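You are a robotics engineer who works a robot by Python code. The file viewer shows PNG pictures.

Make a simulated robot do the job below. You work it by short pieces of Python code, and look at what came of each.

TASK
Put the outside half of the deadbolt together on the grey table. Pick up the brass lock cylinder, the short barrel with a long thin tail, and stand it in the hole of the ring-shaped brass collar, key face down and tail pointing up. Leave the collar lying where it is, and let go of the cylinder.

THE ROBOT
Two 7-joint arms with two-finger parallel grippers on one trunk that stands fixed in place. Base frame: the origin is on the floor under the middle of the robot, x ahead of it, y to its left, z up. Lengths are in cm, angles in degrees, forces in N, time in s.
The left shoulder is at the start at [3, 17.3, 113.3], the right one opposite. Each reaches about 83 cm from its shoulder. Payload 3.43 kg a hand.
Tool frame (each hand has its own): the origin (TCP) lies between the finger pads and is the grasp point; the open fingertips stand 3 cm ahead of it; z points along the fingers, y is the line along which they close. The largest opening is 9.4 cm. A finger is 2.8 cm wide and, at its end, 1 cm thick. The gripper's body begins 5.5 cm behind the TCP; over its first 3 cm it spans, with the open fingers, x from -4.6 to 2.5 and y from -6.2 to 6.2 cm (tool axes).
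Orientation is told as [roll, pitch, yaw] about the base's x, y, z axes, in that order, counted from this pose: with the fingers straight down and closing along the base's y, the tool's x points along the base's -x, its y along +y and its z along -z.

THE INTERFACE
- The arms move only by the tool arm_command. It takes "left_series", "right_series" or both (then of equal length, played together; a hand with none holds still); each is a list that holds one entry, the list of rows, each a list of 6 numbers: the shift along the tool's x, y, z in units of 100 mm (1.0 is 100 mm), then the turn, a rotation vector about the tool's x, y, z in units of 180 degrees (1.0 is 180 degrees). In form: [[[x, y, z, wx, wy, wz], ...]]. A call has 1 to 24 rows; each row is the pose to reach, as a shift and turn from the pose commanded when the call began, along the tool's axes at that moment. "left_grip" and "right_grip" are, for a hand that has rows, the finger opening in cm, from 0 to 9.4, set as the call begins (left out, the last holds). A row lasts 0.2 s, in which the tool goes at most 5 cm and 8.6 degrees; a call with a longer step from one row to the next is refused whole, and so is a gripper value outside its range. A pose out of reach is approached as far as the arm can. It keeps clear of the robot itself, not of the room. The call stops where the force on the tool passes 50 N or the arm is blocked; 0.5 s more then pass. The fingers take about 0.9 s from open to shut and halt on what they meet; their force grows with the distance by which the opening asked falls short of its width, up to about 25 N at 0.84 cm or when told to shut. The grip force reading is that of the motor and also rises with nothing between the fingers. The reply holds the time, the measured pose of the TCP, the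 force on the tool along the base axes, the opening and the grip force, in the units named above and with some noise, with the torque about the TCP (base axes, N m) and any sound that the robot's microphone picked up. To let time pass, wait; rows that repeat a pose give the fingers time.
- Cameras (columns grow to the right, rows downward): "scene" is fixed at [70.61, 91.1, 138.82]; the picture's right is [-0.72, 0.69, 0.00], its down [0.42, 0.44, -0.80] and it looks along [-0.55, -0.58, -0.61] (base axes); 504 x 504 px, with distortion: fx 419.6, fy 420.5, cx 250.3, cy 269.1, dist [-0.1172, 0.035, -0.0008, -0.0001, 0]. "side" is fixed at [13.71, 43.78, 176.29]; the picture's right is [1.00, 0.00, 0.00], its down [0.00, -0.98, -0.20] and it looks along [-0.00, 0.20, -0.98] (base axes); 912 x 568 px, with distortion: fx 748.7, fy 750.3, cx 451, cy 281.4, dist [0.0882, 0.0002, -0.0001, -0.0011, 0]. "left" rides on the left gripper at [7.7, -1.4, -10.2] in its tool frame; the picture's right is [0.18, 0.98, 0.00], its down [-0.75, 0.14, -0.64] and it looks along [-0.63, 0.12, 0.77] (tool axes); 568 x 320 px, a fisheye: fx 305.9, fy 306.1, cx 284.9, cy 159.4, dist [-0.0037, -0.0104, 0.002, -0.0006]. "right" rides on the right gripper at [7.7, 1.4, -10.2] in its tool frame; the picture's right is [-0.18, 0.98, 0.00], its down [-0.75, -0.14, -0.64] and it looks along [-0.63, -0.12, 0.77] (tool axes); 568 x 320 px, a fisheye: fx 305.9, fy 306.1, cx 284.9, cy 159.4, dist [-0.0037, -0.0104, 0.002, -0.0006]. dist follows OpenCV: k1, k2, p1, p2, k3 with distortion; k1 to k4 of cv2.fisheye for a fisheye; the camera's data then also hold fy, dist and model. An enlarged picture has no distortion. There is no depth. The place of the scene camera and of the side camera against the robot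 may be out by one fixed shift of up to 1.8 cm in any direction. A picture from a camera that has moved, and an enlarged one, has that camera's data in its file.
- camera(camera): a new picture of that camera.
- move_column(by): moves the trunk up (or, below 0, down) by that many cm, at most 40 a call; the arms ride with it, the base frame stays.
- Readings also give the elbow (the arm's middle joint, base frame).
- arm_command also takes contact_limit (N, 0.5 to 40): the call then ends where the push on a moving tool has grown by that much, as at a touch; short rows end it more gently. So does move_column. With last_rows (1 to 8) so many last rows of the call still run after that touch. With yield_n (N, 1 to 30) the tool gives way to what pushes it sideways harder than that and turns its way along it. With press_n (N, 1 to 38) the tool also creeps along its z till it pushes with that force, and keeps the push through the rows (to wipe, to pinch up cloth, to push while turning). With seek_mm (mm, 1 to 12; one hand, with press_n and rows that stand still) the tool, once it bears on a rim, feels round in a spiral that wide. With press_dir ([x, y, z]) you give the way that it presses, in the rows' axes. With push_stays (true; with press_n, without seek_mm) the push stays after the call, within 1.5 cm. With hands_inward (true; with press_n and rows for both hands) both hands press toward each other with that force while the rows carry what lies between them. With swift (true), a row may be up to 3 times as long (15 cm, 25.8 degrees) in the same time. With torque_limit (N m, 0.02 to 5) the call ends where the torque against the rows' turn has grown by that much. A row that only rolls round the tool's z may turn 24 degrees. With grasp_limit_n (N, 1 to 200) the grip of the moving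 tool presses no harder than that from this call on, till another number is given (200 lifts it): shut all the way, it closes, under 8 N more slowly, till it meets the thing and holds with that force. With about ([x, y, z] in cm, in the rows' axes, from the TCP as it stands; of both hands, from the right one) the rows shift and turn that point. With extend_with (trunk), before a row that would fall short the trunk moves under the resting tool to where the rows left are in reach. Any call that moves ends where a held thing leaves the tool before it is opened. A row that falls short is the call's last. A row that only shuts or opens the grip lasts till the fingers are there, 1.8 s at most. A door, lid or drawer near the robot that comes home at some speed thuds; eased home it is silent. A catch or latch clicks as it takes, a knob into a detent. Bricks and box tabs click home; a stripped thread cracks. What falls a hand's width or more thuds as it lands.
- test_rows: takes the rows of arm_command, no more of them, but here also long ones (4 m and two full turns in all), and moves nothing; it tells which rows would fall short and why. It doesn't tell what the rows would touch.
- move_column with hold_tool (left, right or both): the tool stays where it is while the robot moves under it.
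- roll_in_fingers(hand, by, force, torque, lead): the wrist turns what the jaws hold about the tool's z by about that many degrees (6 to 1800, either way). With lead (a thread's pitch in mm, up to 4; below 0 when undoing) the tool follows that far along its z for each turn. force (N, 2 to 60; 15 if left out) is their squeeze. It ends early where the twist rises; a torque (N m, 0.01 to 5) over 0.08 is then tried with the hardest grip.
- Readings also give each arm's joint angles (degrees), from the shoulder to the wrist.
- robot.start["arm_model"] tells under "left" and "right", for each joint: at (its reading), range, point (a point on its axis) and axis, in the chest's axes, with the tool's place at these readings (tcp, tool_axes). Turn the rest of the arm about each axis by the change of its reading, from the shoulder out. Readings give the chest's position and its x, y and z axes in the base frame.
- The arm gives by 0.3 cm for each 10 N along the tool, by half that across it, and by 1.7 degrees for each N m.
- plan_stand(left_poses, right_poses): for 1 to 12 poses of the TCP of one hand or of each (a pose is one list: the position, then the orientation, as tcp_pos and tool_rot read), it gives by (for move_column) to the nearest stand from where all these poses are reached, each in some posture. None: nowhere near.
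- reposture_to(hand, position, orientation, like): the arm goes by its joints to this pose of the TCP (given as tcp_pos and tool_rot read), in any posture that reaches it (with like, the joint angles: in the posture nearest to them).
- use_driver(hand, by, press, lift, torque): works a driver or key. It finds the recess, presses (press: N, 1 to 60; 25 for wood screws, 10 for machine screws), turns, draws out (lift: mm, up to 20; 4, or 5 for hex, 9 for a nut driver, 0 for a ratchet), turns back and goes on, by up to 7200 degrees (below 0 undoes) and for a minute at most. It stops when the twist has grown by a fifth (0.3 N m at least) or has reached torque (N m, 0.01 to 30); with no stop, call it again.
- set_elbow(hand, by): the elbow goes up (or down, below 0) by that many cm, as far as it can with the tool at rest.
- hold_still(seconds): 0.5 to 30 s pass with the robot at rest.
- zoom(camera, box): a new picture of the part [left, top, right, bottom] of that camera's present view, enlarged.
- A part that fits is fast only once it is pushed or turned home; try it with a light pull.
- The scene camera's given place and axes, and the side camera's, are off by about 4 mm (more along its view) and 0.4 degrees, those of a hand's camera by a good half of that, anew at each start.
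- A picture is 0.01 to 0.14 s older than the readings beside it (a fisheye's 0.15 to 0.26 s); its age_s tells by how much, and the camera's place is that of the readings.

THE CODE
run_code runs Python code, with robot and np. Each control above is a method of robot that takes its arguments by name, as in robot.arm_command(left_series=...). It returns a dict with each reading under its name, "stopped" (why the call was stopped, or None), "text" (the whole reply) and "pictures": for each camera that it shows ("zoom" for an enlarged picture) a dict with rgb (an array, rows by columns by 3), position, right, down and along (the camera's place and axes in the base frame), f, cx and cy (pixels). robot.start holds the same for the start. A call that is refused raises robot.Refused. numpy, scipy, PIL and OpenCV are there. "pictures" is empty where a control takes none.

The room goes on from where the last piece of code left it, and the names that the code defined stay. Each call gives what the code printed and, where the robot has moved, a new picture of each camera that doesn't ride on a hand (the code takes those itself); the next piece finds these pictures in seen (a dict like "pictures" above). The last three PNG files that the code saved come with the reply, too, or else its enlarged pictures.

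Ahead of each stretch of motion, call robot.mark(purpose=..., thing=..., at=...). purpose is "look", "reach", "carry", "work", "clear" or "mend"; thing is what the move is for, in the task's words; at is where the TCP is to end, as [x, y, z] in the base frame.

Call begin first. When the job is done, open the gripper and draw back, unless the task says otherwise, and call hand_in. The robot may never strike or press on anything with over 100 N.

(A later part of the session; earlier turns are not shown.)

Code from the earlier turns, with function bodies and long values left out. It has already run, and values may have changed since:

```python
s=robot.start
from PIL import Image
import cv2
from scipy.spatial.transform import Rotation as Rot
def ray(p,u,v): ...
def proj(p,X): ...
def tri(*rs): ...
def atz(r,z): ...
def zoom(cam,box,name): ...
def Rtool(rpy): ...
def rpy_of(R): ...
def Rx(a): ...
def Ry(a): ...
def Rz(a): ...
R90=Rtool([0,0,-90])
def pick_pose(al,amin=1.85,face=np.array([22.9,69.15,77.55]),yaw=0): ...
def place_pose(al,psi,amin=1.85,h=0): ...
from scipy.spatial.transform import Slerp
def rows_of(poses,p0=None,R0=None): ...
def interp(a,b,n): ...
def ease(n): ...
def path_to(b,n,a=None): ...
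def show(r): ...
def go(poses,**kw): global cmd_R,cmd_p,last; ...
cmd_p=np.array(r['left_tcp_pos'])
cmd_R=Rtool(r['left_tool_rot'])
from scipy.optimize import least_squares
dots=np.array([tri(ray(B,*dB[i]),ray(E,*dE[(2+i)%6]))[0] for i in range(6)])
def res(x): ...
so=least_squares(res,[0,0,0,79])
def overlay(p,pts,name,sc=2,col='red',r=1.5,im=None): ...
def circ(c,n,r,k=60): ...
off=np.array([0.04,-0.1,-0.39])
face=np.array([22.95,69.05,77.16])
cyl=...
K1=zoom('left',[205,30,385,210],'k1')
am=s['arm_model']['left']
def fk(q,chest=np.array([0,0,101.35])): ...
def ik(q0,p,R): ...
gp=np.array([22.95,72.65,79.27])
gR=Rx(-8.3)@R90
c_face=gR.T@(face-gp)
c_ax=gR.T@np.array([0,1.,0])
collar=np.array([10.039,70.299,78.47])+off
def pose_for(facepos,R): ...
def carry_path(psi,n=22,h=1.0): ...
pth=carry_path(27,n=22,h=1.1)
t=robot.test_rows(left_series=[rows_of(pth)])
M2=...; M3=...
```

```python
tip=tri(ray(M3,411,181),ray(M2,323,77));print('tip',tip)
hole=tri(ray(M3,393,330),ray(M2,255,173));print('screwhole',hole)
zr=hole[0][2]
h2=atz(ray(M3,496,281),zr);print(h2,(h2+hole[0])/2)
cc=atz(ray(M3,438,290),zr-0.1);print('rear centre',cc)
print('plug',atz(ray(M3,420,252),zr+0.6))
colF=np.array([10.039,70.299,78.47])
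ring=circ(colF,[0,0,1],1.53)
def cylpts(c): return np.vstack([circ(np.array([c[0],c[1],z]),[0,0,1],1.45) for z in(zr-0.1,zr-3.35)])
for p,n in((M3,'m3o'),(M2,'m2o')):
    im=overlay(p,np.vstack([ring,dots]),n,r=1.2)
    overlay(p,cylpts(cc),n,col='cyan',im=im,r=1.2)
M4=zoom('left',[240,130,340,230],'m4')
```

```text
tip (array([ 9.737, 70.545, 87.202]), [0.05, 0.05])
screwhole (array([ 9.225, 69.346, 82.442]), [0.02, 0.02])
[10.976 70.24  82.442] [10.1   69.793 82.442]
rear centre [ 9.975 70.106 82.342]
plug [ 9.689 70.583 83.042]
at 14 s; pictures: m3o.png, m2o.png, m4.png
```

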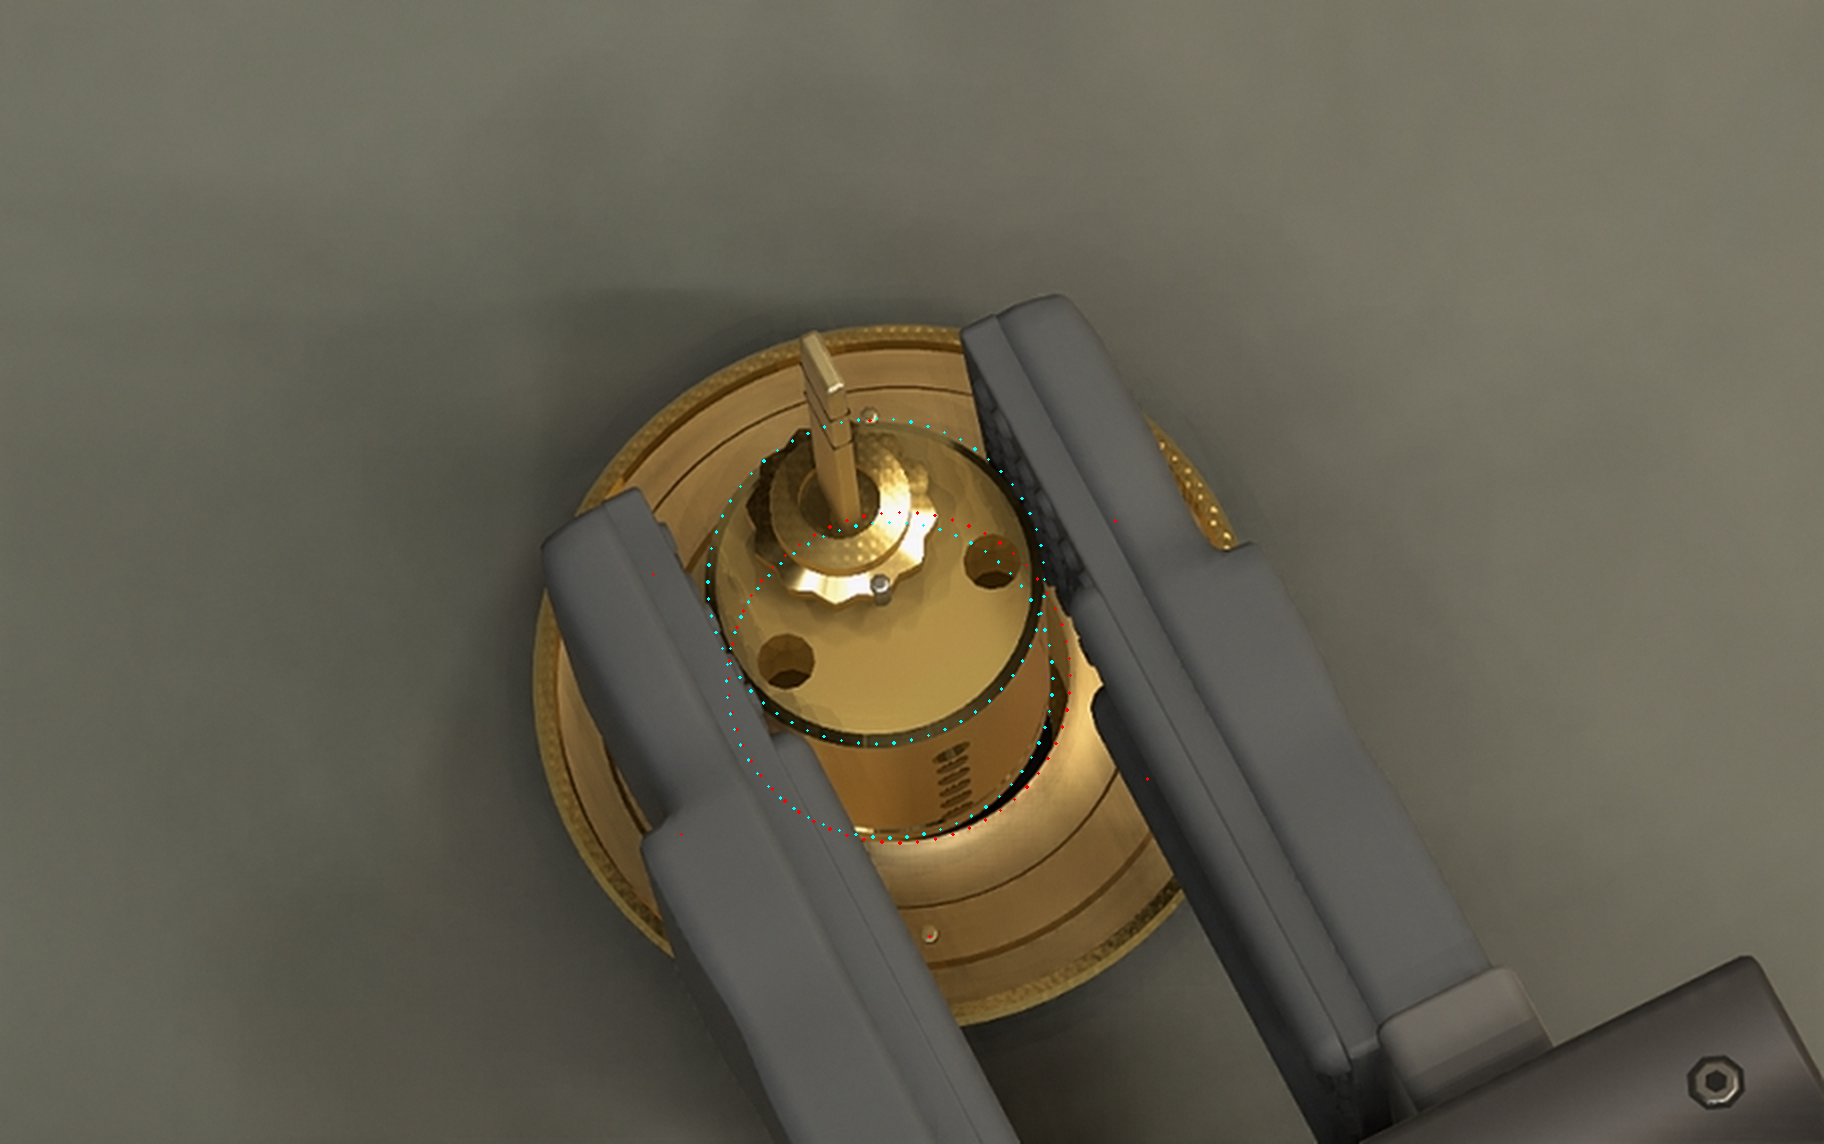

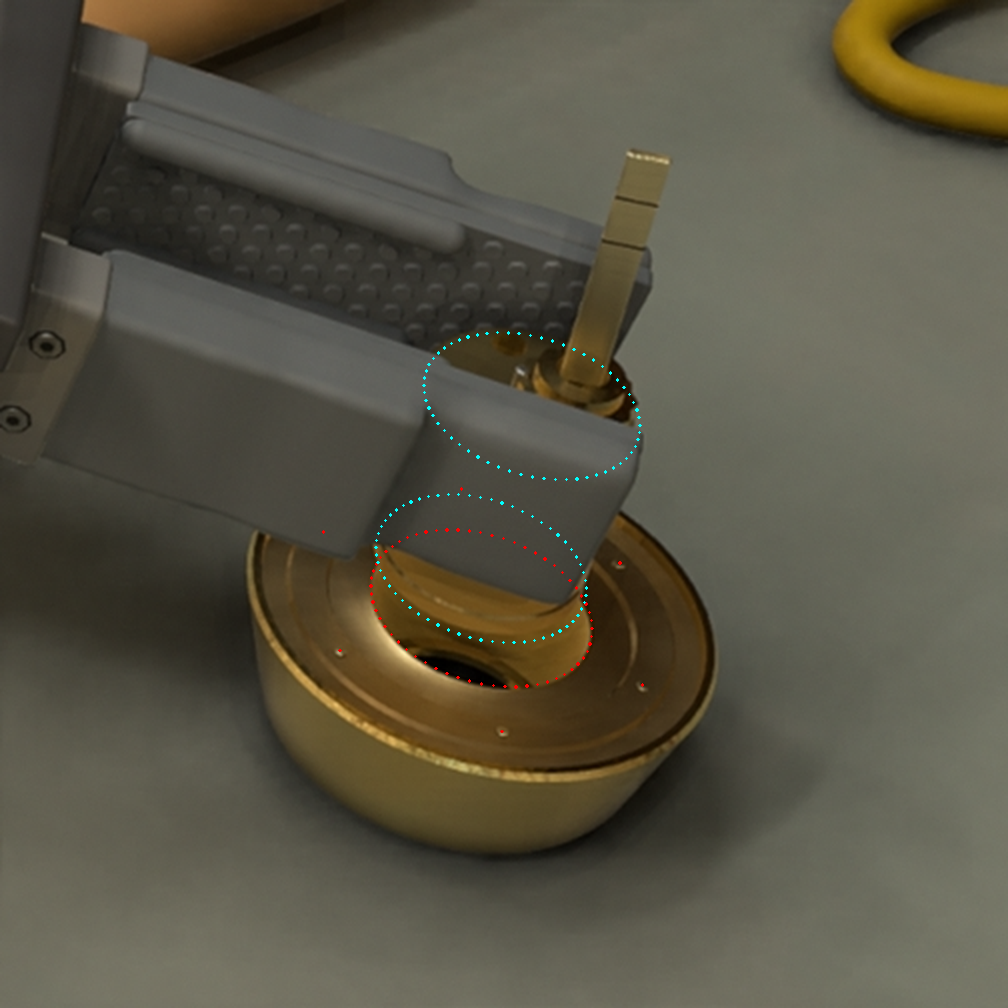

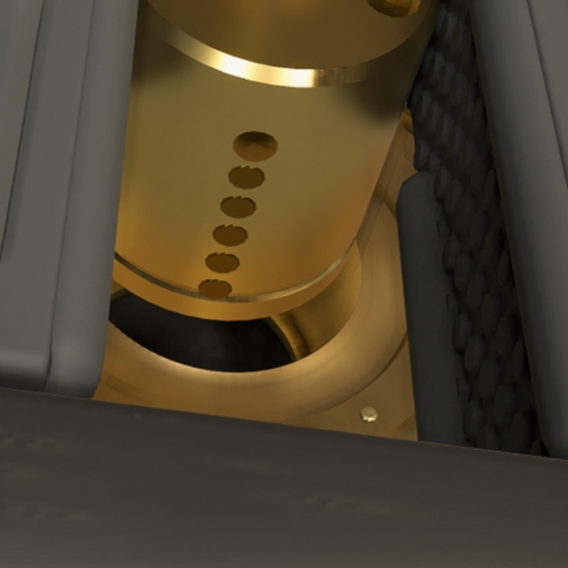

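```python
tp=np.array(last['left_tcp_pos']);tR=Rtool(last['left_tool_rot'])
# pins: a from the face, on the side toward the palm
pin_a=np.array([71.624,71.214,70.821,70.428,70.043,69.639])-69.15
pinsM=np.array([(255,146),(246,177),(238,207),(230,235),(222,263),(215,289)])
rearM=[(152,30),(180,53),(220,73),(260,83),(300,87),(340,83),(380,69)]
faceM=[(116,281),(140,298),(180,314),(220,320),(260,317),(300,305)]
boreM=[(111,327),(130,343),(160,359),(200,370),(235,372),(270,369),(300,359),(330,338),(350,310),(360,280)]
def radres(p,pts,c,r): return np.array([np.linalg.norm((atz(ray(p,*q),c[2])-c)[:2])-r for q in pts])
def res(x):
    c=x[:3];ang=x[3]
    pins=c+np.c_[1.45*np.cos(ang)*np.ones(6),1.45*np.sin(ang)*np.ones(6),pin_a]
    return np.r_[(proj(M4,pins)-pinsM).ravel()/100,radres(M4,rearM,c+[0,0,x[4]],1.45),radres(M4,faceM,c+[0,0,x[5]],1.45)]
sc_=least_squares(res,np.r_[tp+tR@c_face,np.radians(-63),3.25,0]);print(sc_.x,np.degrees(sc_.x[3]),np.abs(sc_.fun).max(),tp+tR@c_face)
cf=sc_.x[:3]
for gap in(0.4,0.5,0.6,0.7,0.8,1.0):
    z=cf[2]-gap
    f=least_squares(lambda x:radres(M4,boreM,np.r_[x[:2],z],x[2]),np.r_[cf[:2],1.53])
    g=least_squares(lambda x:radres(M4,boreM,np.r_[x[:2],z],1.53),cf[:2])
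    dd=atz(ray(M4,369,414),z)
    print(gap,f.x[:2]-cf[:2],f.x[2].round(3),'| fixed r',g.x-cf[:2],np.abs(g.fun).max().round(3),'| dot',(dd-(dots[2]-colF)-cf)[:2])
print(dots-colF)
```

```text
[10.098 70.313 78.948 -1.086  3.227  0.015] -62.23471143361171 0.02366480119064729 [10.    70.204 79.09 ]
0.4 [ 0.224 -0.172] 1.496 | fixed r [ 0.194 -0.144] 0.022 | dot [ 0.185 -0.081]
0.5 [ 0.199 -0.093] 1.507 | fixed r [ 0.178 -0.074] 0.017 | dot [ 0.177 -0.008]
0.6 [ 0.173 -0.014] 1.519 | fixed r [ 0.163 -0.004] 0.013 | dot [0.168 0.065]
0.7 [0.148 0.066] 1.53 | fixed r [0.148 0.066] 0.01 | dot [0.159 0.138]
0.8 [0.123 0.145] 1.541 | fixed r [0.133 0.136] 0.012 | dot [0.15 0.21]
1.0 [0.072 0.303] 1.564 | fixed r [0.102 0.275] 0.023 | dot [0.133 0.356]
[[-0.286  2.376  0.027]
 [ 1.922  1.45   0.007]
 [ 2.221 -0.941  0.01 ]
 [ 0.29  -2.379 -0.037]
 [-1.934 -1.448 -0.027]
 [-2.212  0.941  0.024]]
at 14 s; pictures: none, as the robot has not moved
```

```python
p0=cmd_p.copy()
pth=[(p0+[0.13*a,0.13*a,-dz],cmd_R) for a,dz in[(0.7,0.1),(1,0.25),(1,0.45),(1,0.65),(1,0.85),(1,1.1),(1,1.4),(1,1.7),(1,2.0),(1,2.2)]]
robot.mark(purpose='carry',thing='brass lock cylinder',at=[float(x) for x in pth[-1][0]])
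go(pth,contact_limit=4)
N1=zoom('left',[205,30,385,210],'n1')
N2=zoom('scene',[315,270,435,390],'n2')
N3=zoom('side',[365,190,485,266],'n3')
overlay(N3,dots,'n3',sc=1)
```

```text
{'stopped': "stopped in row 6 (left hand): the force on the tool changed by as much as was asked; the commanded pose now lies on the row's line, as far along as the tool got", 'time': 15.6, 'left_tcp_pos': [10.94, 68.44, 82.12], 'left_tool_rot': [0.4, 81.7, -62.6], 'left_wrist_force': [-0.5, 0.1, 0.1], 'left_torque': [-0.04, -0.01, 0.02], 'left_gripper_width': 2.88, 'left_finger_force': 24.1, 'left_joint angles': [31.8, 52.4, -42.9, 112.0, -116.2, 59.9, 4.8], 'left_elbow': [24.67, 38.77, 112.35], "left joints allow a turn about the tool's z of": [260.0, -180.0], 'chest position': [-0.08, 0.03, 101.35]}
cmd [11.167 68.449 80.58 ] [  0.   81.7 -63. ]
at 16 s; pictures: scene, side, n1.png, n2.png, n3.png
```

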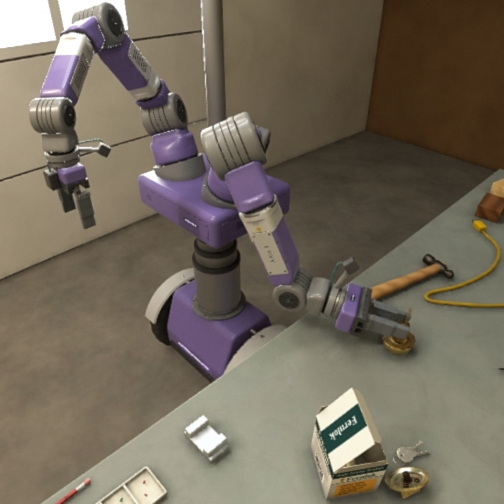

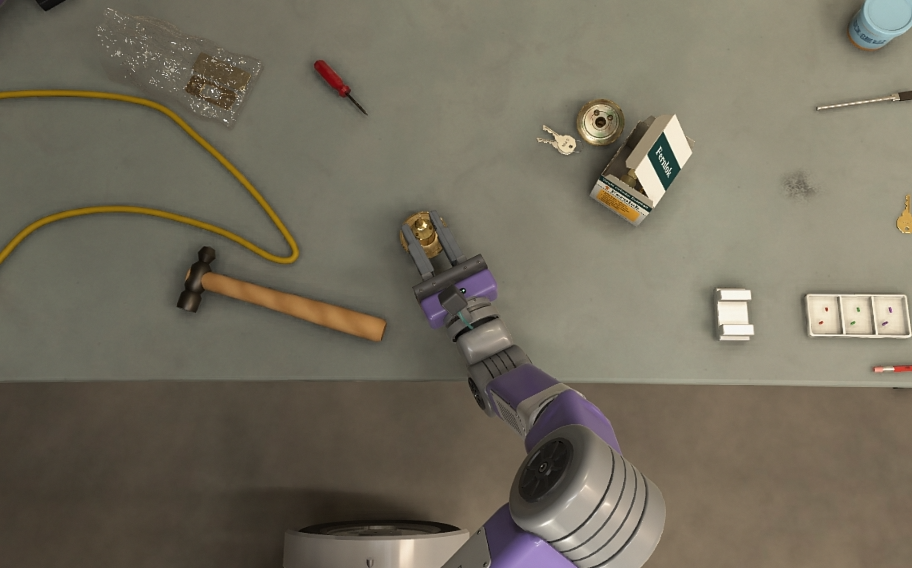

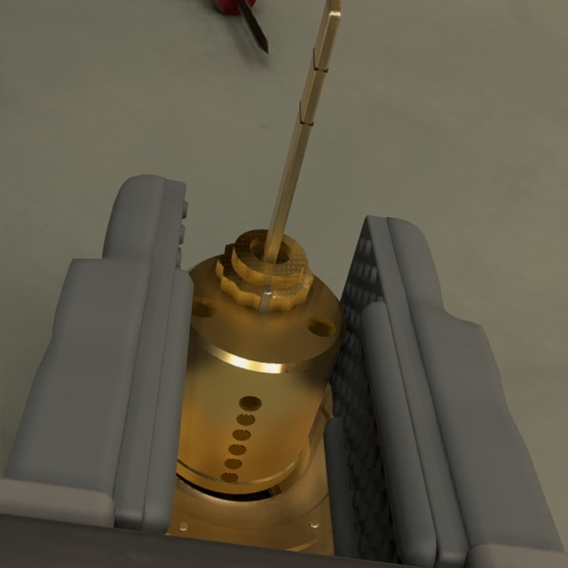

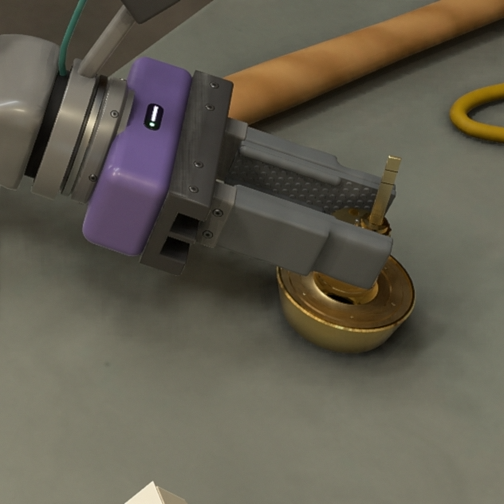

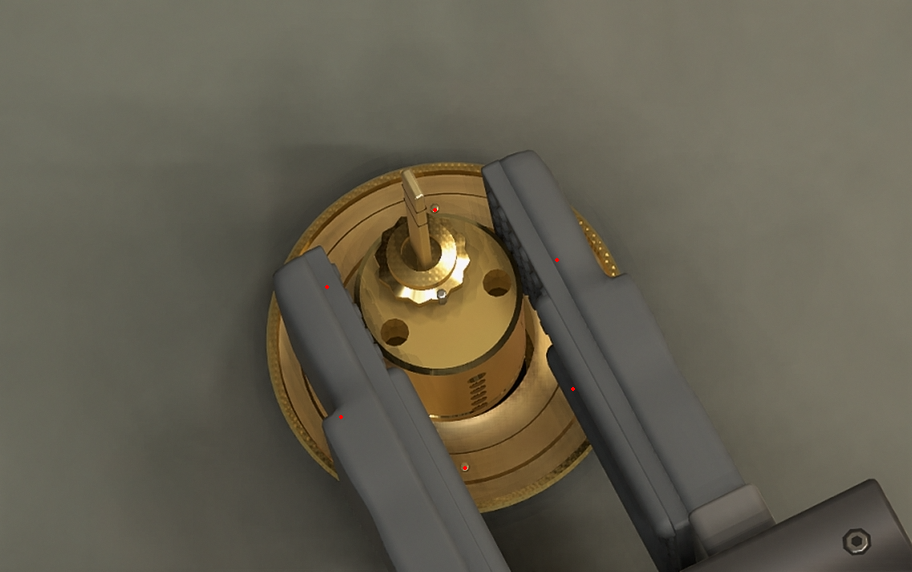

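```python
tpN=np.array(last['left_tcp_pos'])
N4=zoom('left',[240,130,340,230],'n4')
N5=zoom('scene',[375,310,425,360],'n5')
N6=zoom('side',[405,215,449,250],'n6')
def shift(a,b,box):
    x0,y0,x1,y1=box
    ga=cv2.cvtColor(a,cv2.COLOR_RGB2GRAY).astype(np.float32);gb=cv2.cvtColor(b,cv2.COLOR_RGB2GRAY).astype(np.float32)
    m=cv2.matchTemplate(gb[y0-30:y1+30,x0-30:x1+30],ga[y0:y1,x0:x1],cv2.TM_CCOEFF_NORMED)
    j,i=np.unravel_index(m.argmax(),m.shape)
    sx=.5*(m[j,i-1]-m[j,i+1])/(m[j,i-1]-2*m[j,i]+m[j,i+1]);sy=.5*(m[j-1,i]-m[j+1,i])/(m[j-1,i]-2*m[j,i]+m[j+1,i])
    return np.array([i+sx-30,j+sy-30])
sh=shift(M3['rgb'],N3['rgb'],(375,230,515,350));print(sh)
ccN=atz(ray(N3,*(np.array([438,290])+sh)),cc[2]-0.6);print(ccN,colF[:2]-ccN[:2])
zr=zr-0.6
im=overlay(N6,ring,'n6o',sc=1,r=1.2);overlay(N6,cylpts(ccN),'n6o',sc=1,col='cyan',im=im,r=1.2)
Image.fromarray(N4['rgb']).resize((1136,1136),Image.LANCZOS).save('n4.png')
Image.fromarray(N5['rgb']).resize((1008,1008),Image.LANCZOS).save('n5.png')
```

```text
[1.302 1.964]
[ 9.974 70.239 81.742] [0.065 0.06 ]
at 16 s; pictures: n6o.png, n4.png, n5.png
```

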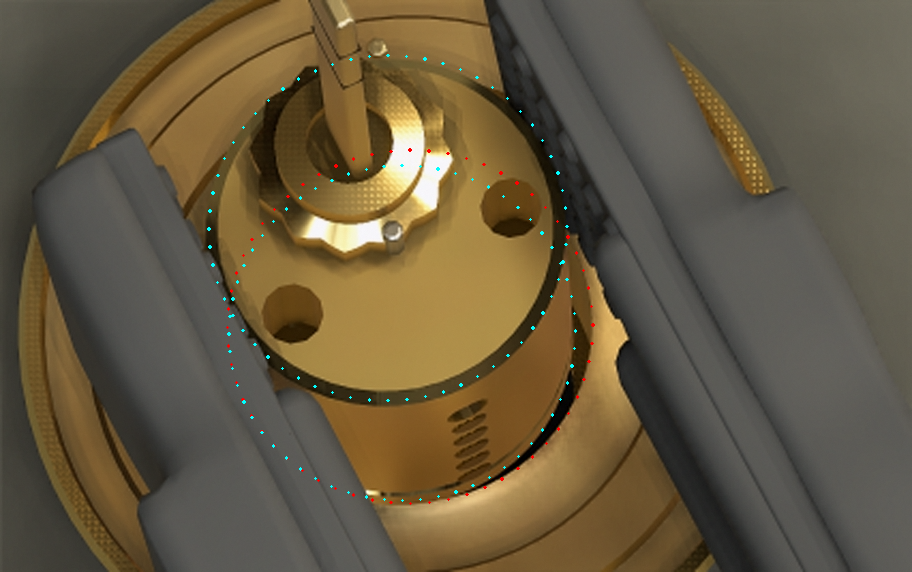

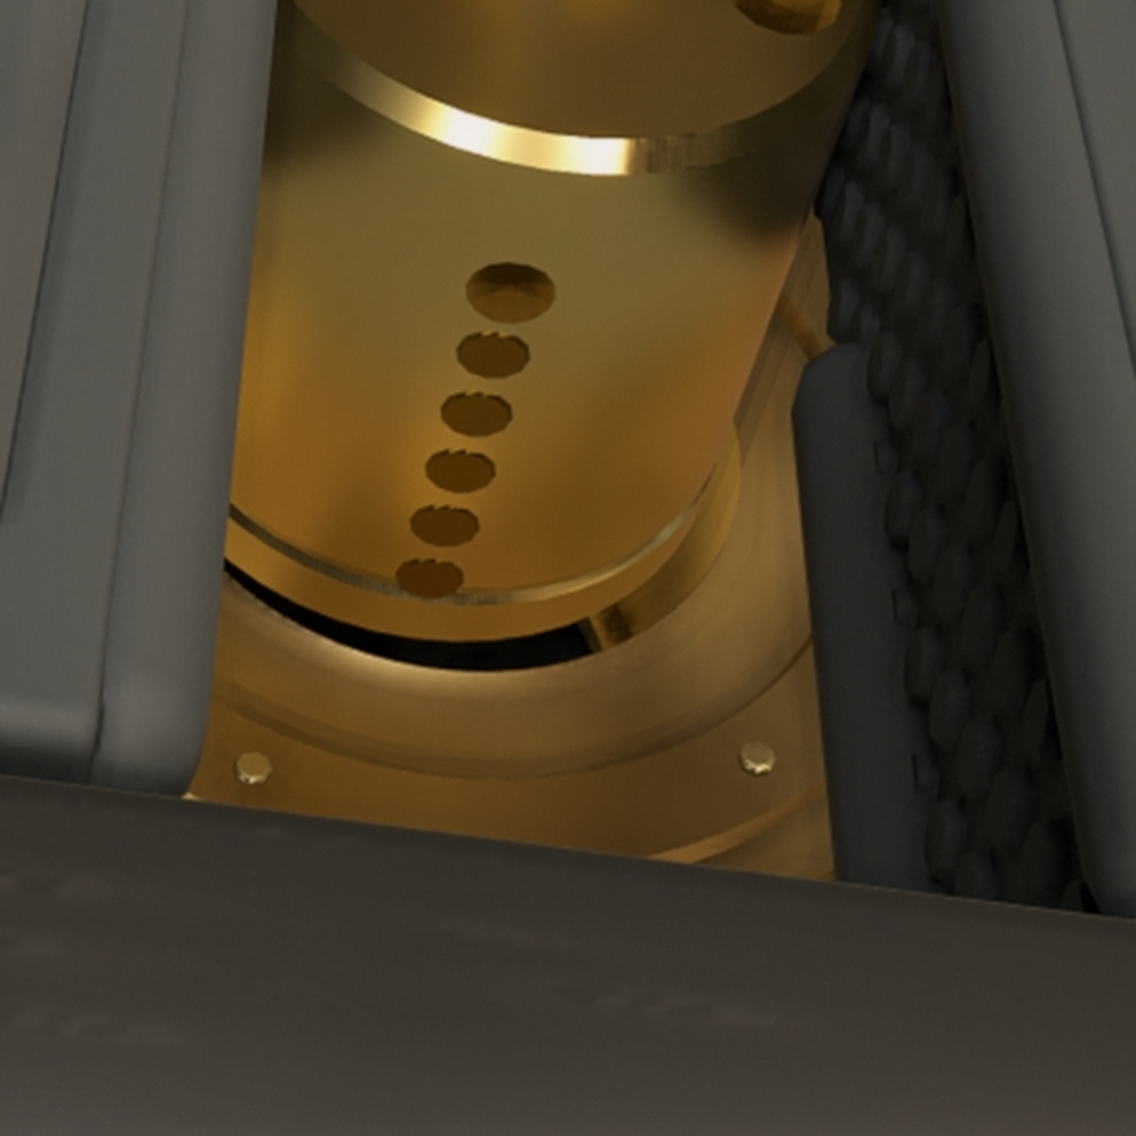

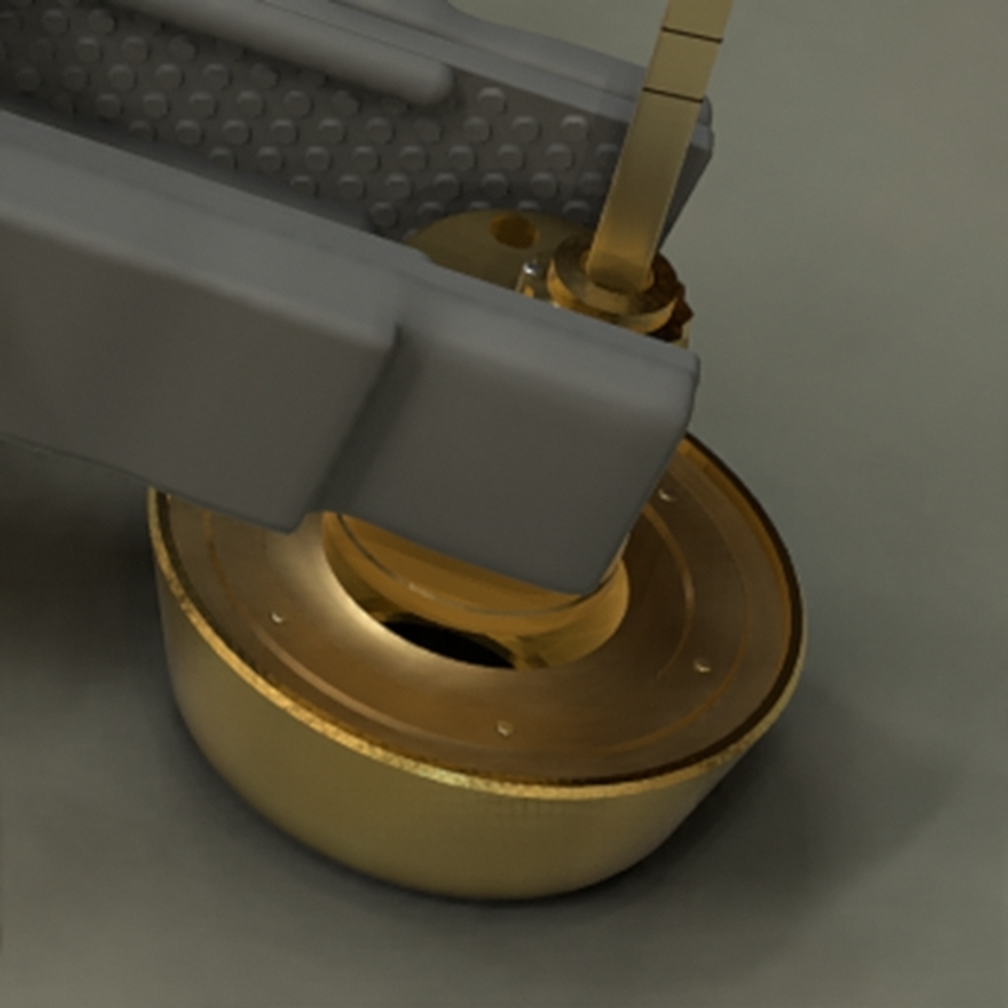

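```python
pinsN=np.array([(511,292),(493,354),(476,414),(460,470),(445,525),(430,577)])/2-.25
rearN=np.array(rearM,float);faceN=np.array(faceM,float)
boreN=np.array([(222,571),(270,607),(330,641),(400,664),(470,672),(540,667),(600,653),(660,620),(705,573),(732,520),(740,470)])/2-.25
dN=np.array([(757,759),(253,767)])/2-.25
def res(x):
    c=x[:3];ang=x[3]
    pins=c+np.c_[1.45*np.cos(ang)*np.ones(6),1.45*np.sin(ang)*np.ones(6),pin_a]
    return np.r_[(proj(N4,pins)-pinsN).ravel()/100,radres(N4,rearN,c+[0,0,x[4]],1.45),radres(N4,faceN,c+[0,0,x[5]],1.45)]
sN=least_squares(res,np.r_[cf-[0,0,.6],np.radians(-63),3.25,0]);cfN=sN.x[:3];print(sN.x)
for gap in(0,0.05,0.1,0.15,0.2):
    z=cfN[2]-gap
    g=least_squares(lambda x:radres(N4,boreN,np.r_[x[:2],z],x[2]),np.r_[cfN[:2],1.53])
    dd=np.array([atz(ray(N4,*q),z+0.03) for q in dN])
    print(gap,g.x[:2]-cfN[:2],g.x[2].round(3),'dots',(dd-(dots[2:4]-colF)-cfN)[:,:2].ravel(),np.linalg.norm(dd[0]-dd[1]).round(3))
# scene: tail notches and screw hole
print(tri(ray(N6,292,313),ray(N5,257,115.5)))
for z in (81.75,81.85,81.95):print(z,atz(ray(N6,387,230),z-0.1)[:2]-colF[:2])
```

```text
[10.199 70.477 78.504 -1.083  3.224  0.002]
0 [ 0.156 -0.039] 1.506 dots [0.135 0.005 0.155 0.01 ] 2.389
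0.05 [0.142 0.002] 1.512 dots [0.13  0.043 0.143 0.042] 2.398
0.1 [0.129 0.044] 1.518 dots [0.125 0.081 0.13  0.074] 2.407
0.15 [0.116 0.085] 1.524 dots [0.12  0.119 0.118 0.107] 2.417
0.2 [0.102 0.126] 1.53 dots [0.115 0.157 0.106 0.139] 2.426
(array([ 9.225, 69.443, 81.936]), [0.03, 0.03])
81.75 [-0.077 -0.058]
81.85 [-0.073 -0.086]
81.95 [-0.069 -0.114]
at 16 s; pictures: none, as the robot has not moved
```

```python
cmd_p=np.array([11.167,68.449,82.14])
p0=cmd_p.copy()
pth=[(p0+np.array([0.05,0.08,0.12])*a,cmd_R) for a in(0.6,1,1)]
robot.mark(purpose='mend',thing='brass lock cylinder',at=[float(x) for x in pth[-1][0]])
go(pth)
def measure(tag):
    S=zoom('side',[365,190,485,266],tag+'s');Cc=zoom('scene',[375,310,425,360],tag+'c');Hh=zoom('left',[240,130,340,230],tag+'h')
    a=shift(N3['rgb'],S['rgb'],(375,230,515,350));b=shift(N5['rgb'],Cc['rgb'],(250,35,365,160))
    X0=tri(ray(N3,394.3,332),ray(N5,257,115.5))[0];X1=tri(ray(S,*(a+[394.3,332])),ray(Cc,*(b+[257,115.5])))
    print('moved since the touch',X1[0]-X0,X1[1])
    return S,Cc,Hh
O=measure('o')
```

```text
{'stopped': None, 'time': 16.3, 'left_tcp_pos': [11.05, 68.46, 82.19], 'left_tool_rot': [0.3, 81.7, -62.7], 'left_wrist_force': [-0.4, 0.1, -0.8], 'left_torque': [-0.04, -0.02, -0.03], 'left_gripper_width': 2.88, 'left_finger_force': 25.2, 'left_joint angles': [31.6, 52.3, -42.8, 111.9, -115.9, 59.9, 4.4], 'left_elbow': [24.93, 38.78, 112.48], "left joints allow a turn about the tool's z of": [260.0, -180.0], 'chest position': [-0.08, 0.05, 101.35]}
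cmd [11.217 68.529 82.26 ] [  0.   81.7 -63. ]
moved since the touch [0.15  0.007 0.051] [0.03, 0.03]
at 16 s; pictures: scene, side, os.png, oc.png, oh.png
```

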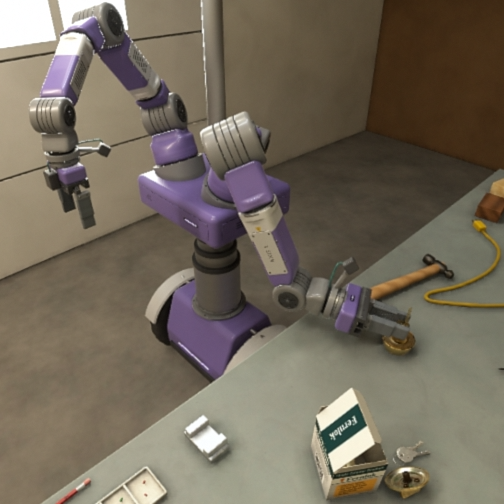

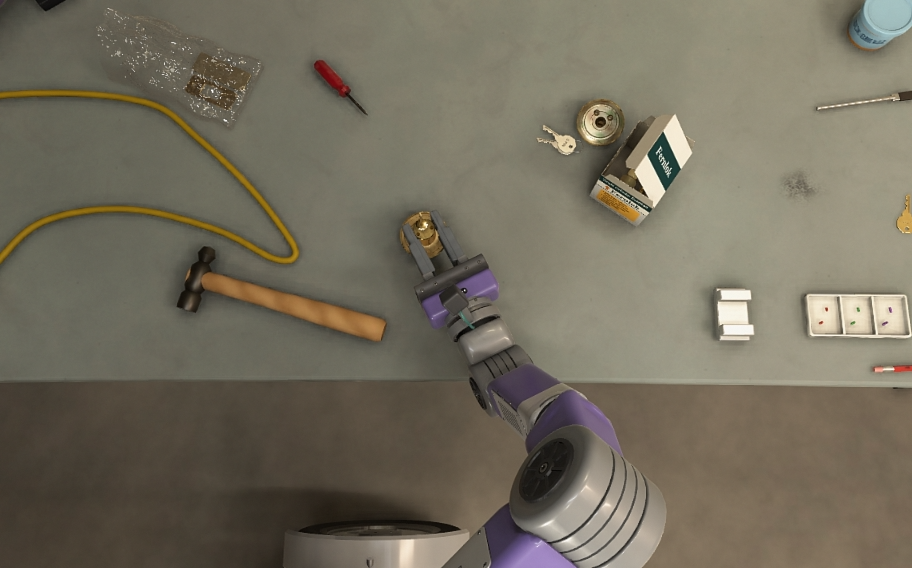

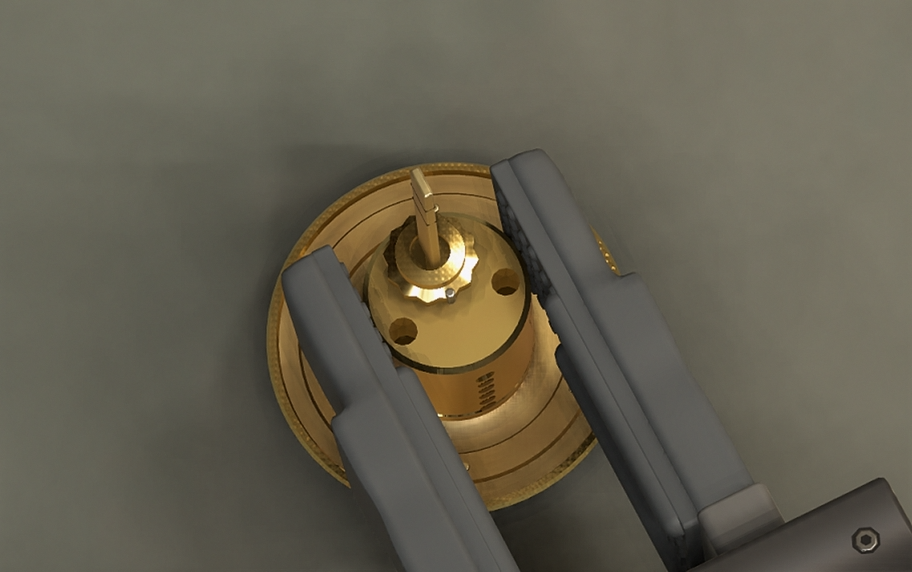

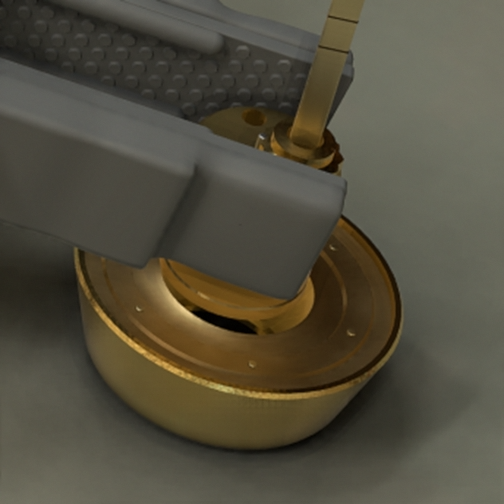

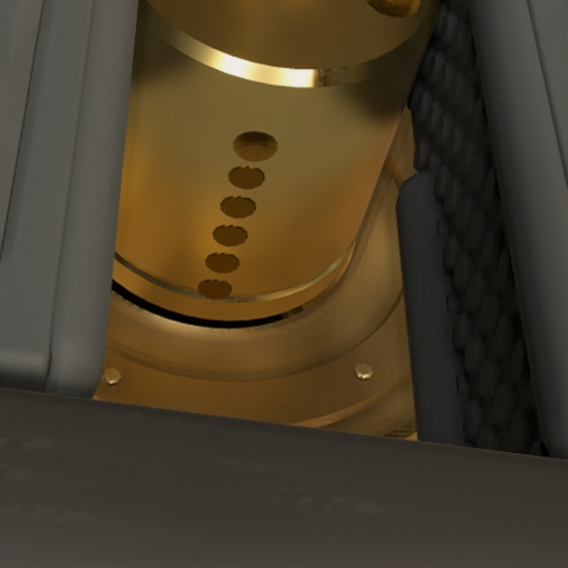

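```python
p0=cmd_p.copy()
pth=[(p0+[0.03,0.02,-dz],cmd_R) for dz in(0.1,0.25,0.45,0.7,1.0,1.3,1.55,1.7)]
robot.mark(purpose='carry',thing='brass lock cylinder',at=[float(x) for x in pth[-1][0]])
go(pth,contact_limit=4)
Q1=zoom('side',[365,190,485,266],'q1');overlay(Q1,dots,'q1',sc=1)
Q2=zoom('scene',[325,280,435,390],'q2');Q3=zoom('left',[205,30,385,210],'q3')
```

```text
{'stopped': "stopped in row 4 (left hand): the force on the tool changed by as much as was asked; the commanded pose now lies on the row's line, as far along as the tool got", 'time': 17.6, 'left_tcp_pos': [11.03, 68.55, 82.01], 'left_tool_rot': [0.5, 81.8, -62.4], 'left_wrist_force': [-0.1, 0.7, 0.6], 'left_torque': [-0.03, -0.04, 0.01], 'left_gripper_width': 2.88, 'left_finger_force': 25.3, 'left_joint angles': [31.7, 52.5, -42.8, 111.6, -115.8, 59.8, 4.3], 'left_elbow': [24.91, 38.8, 112.21], "left joints allow a turn about the tool's z of": [260.0, -180.0], 'chest position': [-0.08, 0.03, 101.35]}
cmd [11.247 68.549 80.56 ] [  0.   81.7 -63. ]
at 18 s; pictures: scene, side, q1.png, q2.png, q3.png
```

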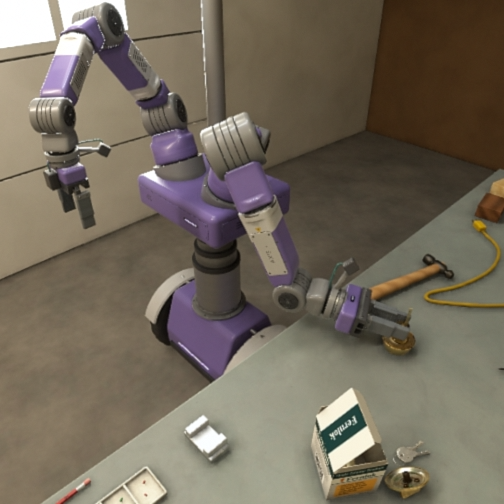

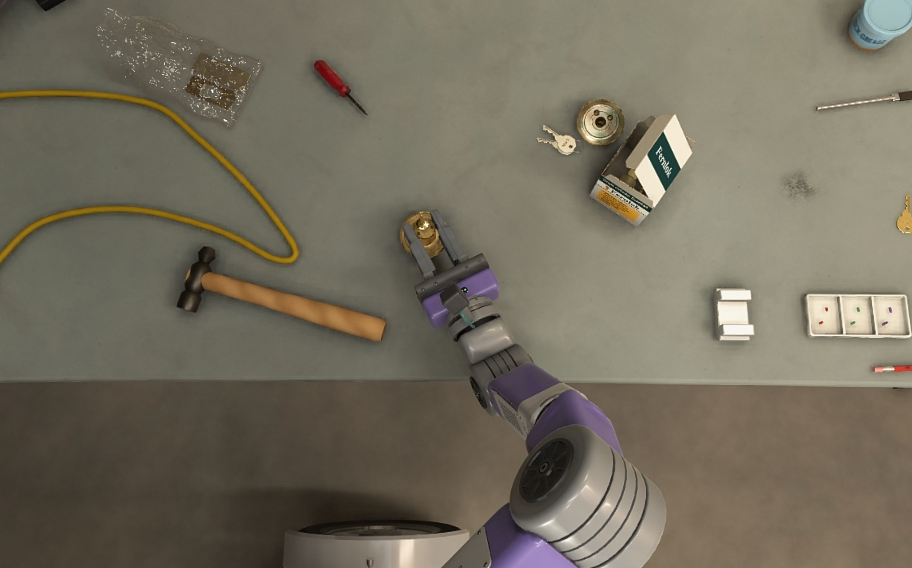

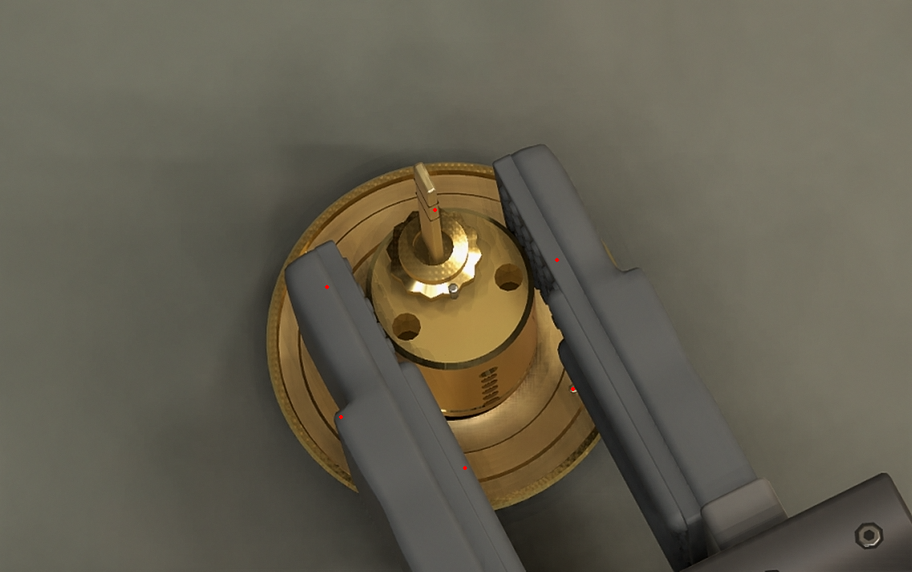

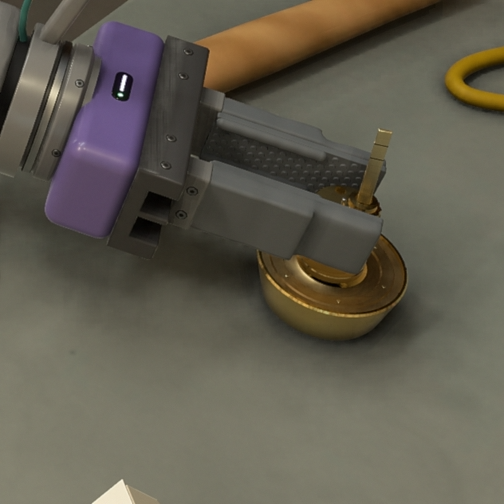

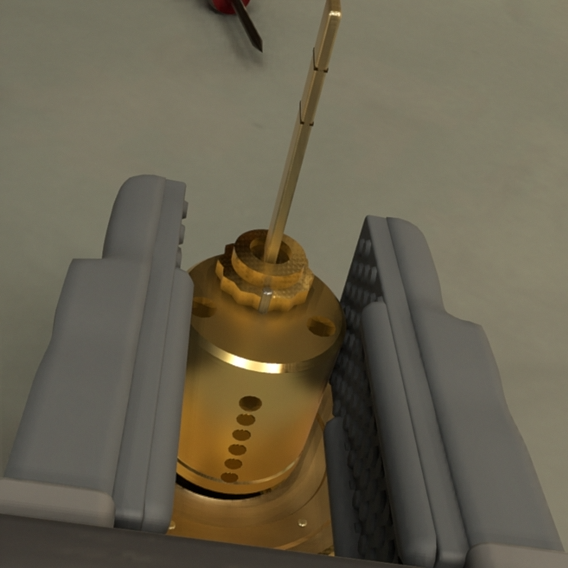

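```python
Q=measure('q')
def handfit(H):
    # collar dots by template against N4
    out=[]
    for q in dN:
        pass
Image.fromarray(Q[2]['rgb']).resize((1136,1136),Image.LANCZOS).save('qh.png')
```

```text
moved since the touch [0.202 0.104 0.004] [0.02, 0.02]
at 18 s; pictures: qs.png, qc.png, qh.png
```

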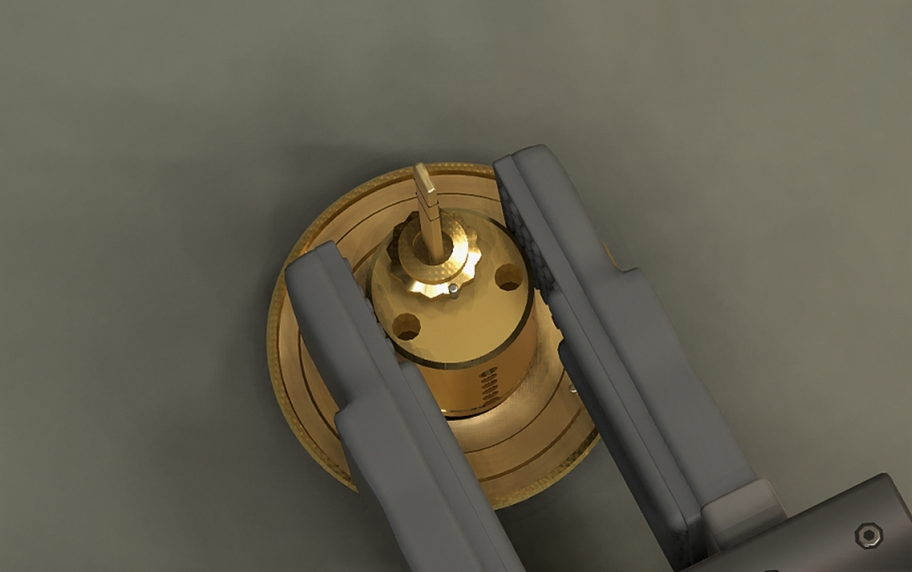

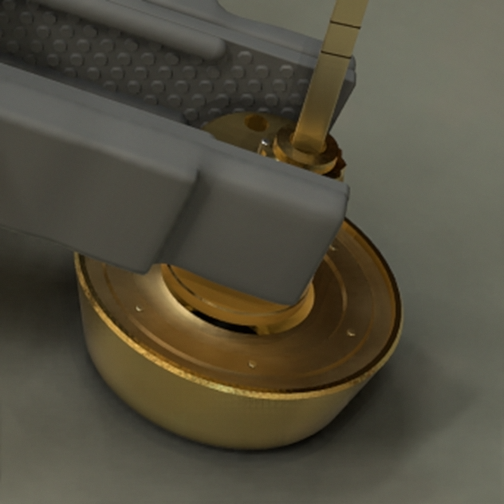

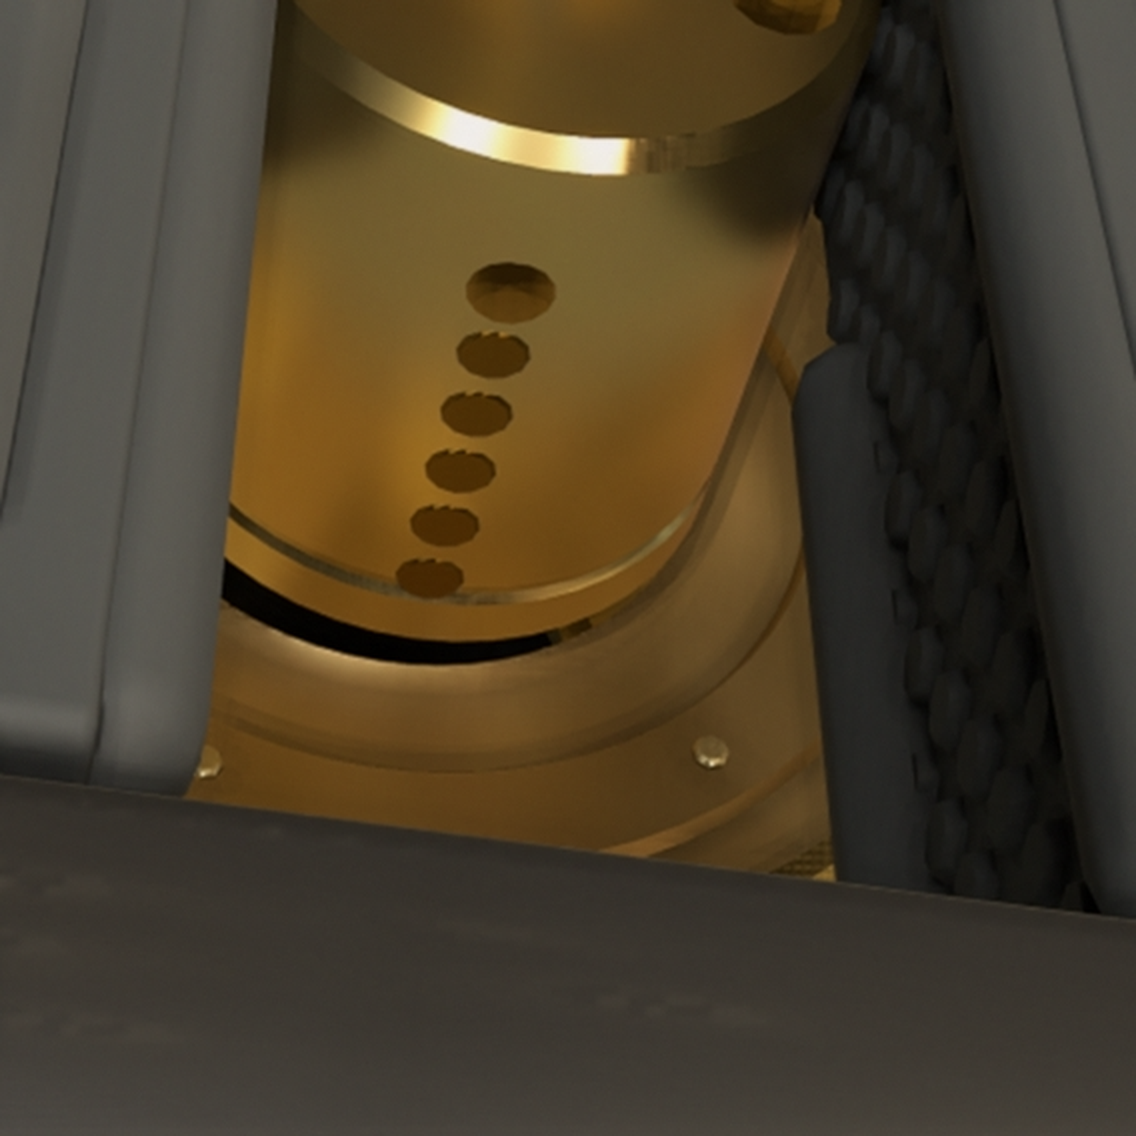

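```python
cmd_p=np.array([11.247,68.549,82.1])
p0=cmd_p.copy()
pth=[(p0+np.array([-0.105,-0.05,0.0])*a,cmd_R) for a in(0.5,1,1,1)]
robot.mark(purpose='mend',thing='brass lock cylinder',at=[float(x) for x in pth[-1][0]])
go(pth)
S_=measure('s')
```

```text
{'stopped': None, 'time': 18.8, 'left_tcp_pos': [10.96, 68.55, 82.25], 'left_tool_rot': [0.1, 81.6, -62.8], 'left_wrist_force': [0.8, 0.6, -1.9], 'left_mean force': [-0.34, 0.3, -1.63], 'left_torque': [-0.03, -0.01, 0.02], 'left_gripper_width': 2.88, 'left_finger_force': 25.1, 'left_joint angles': [31.7, 52.3, -42.9, 111.9, -116.0, 59.9, 4.5], 'left_elbow': [24.91, 38.8, 112.21], "left joints allow a turn about the tool's z of": [260.0, -180.0], 'chest position': [-0.08, 0.05, 101.35]}
cmd [11.142 68.499 82.1  ] [  0.   81.7 -63. ]
moved since the touch [0.1   0.03  0.038] [0.02, 0.02]
at 19 s; pictures: scene, side, ss.png, sc.png, sh.png
```

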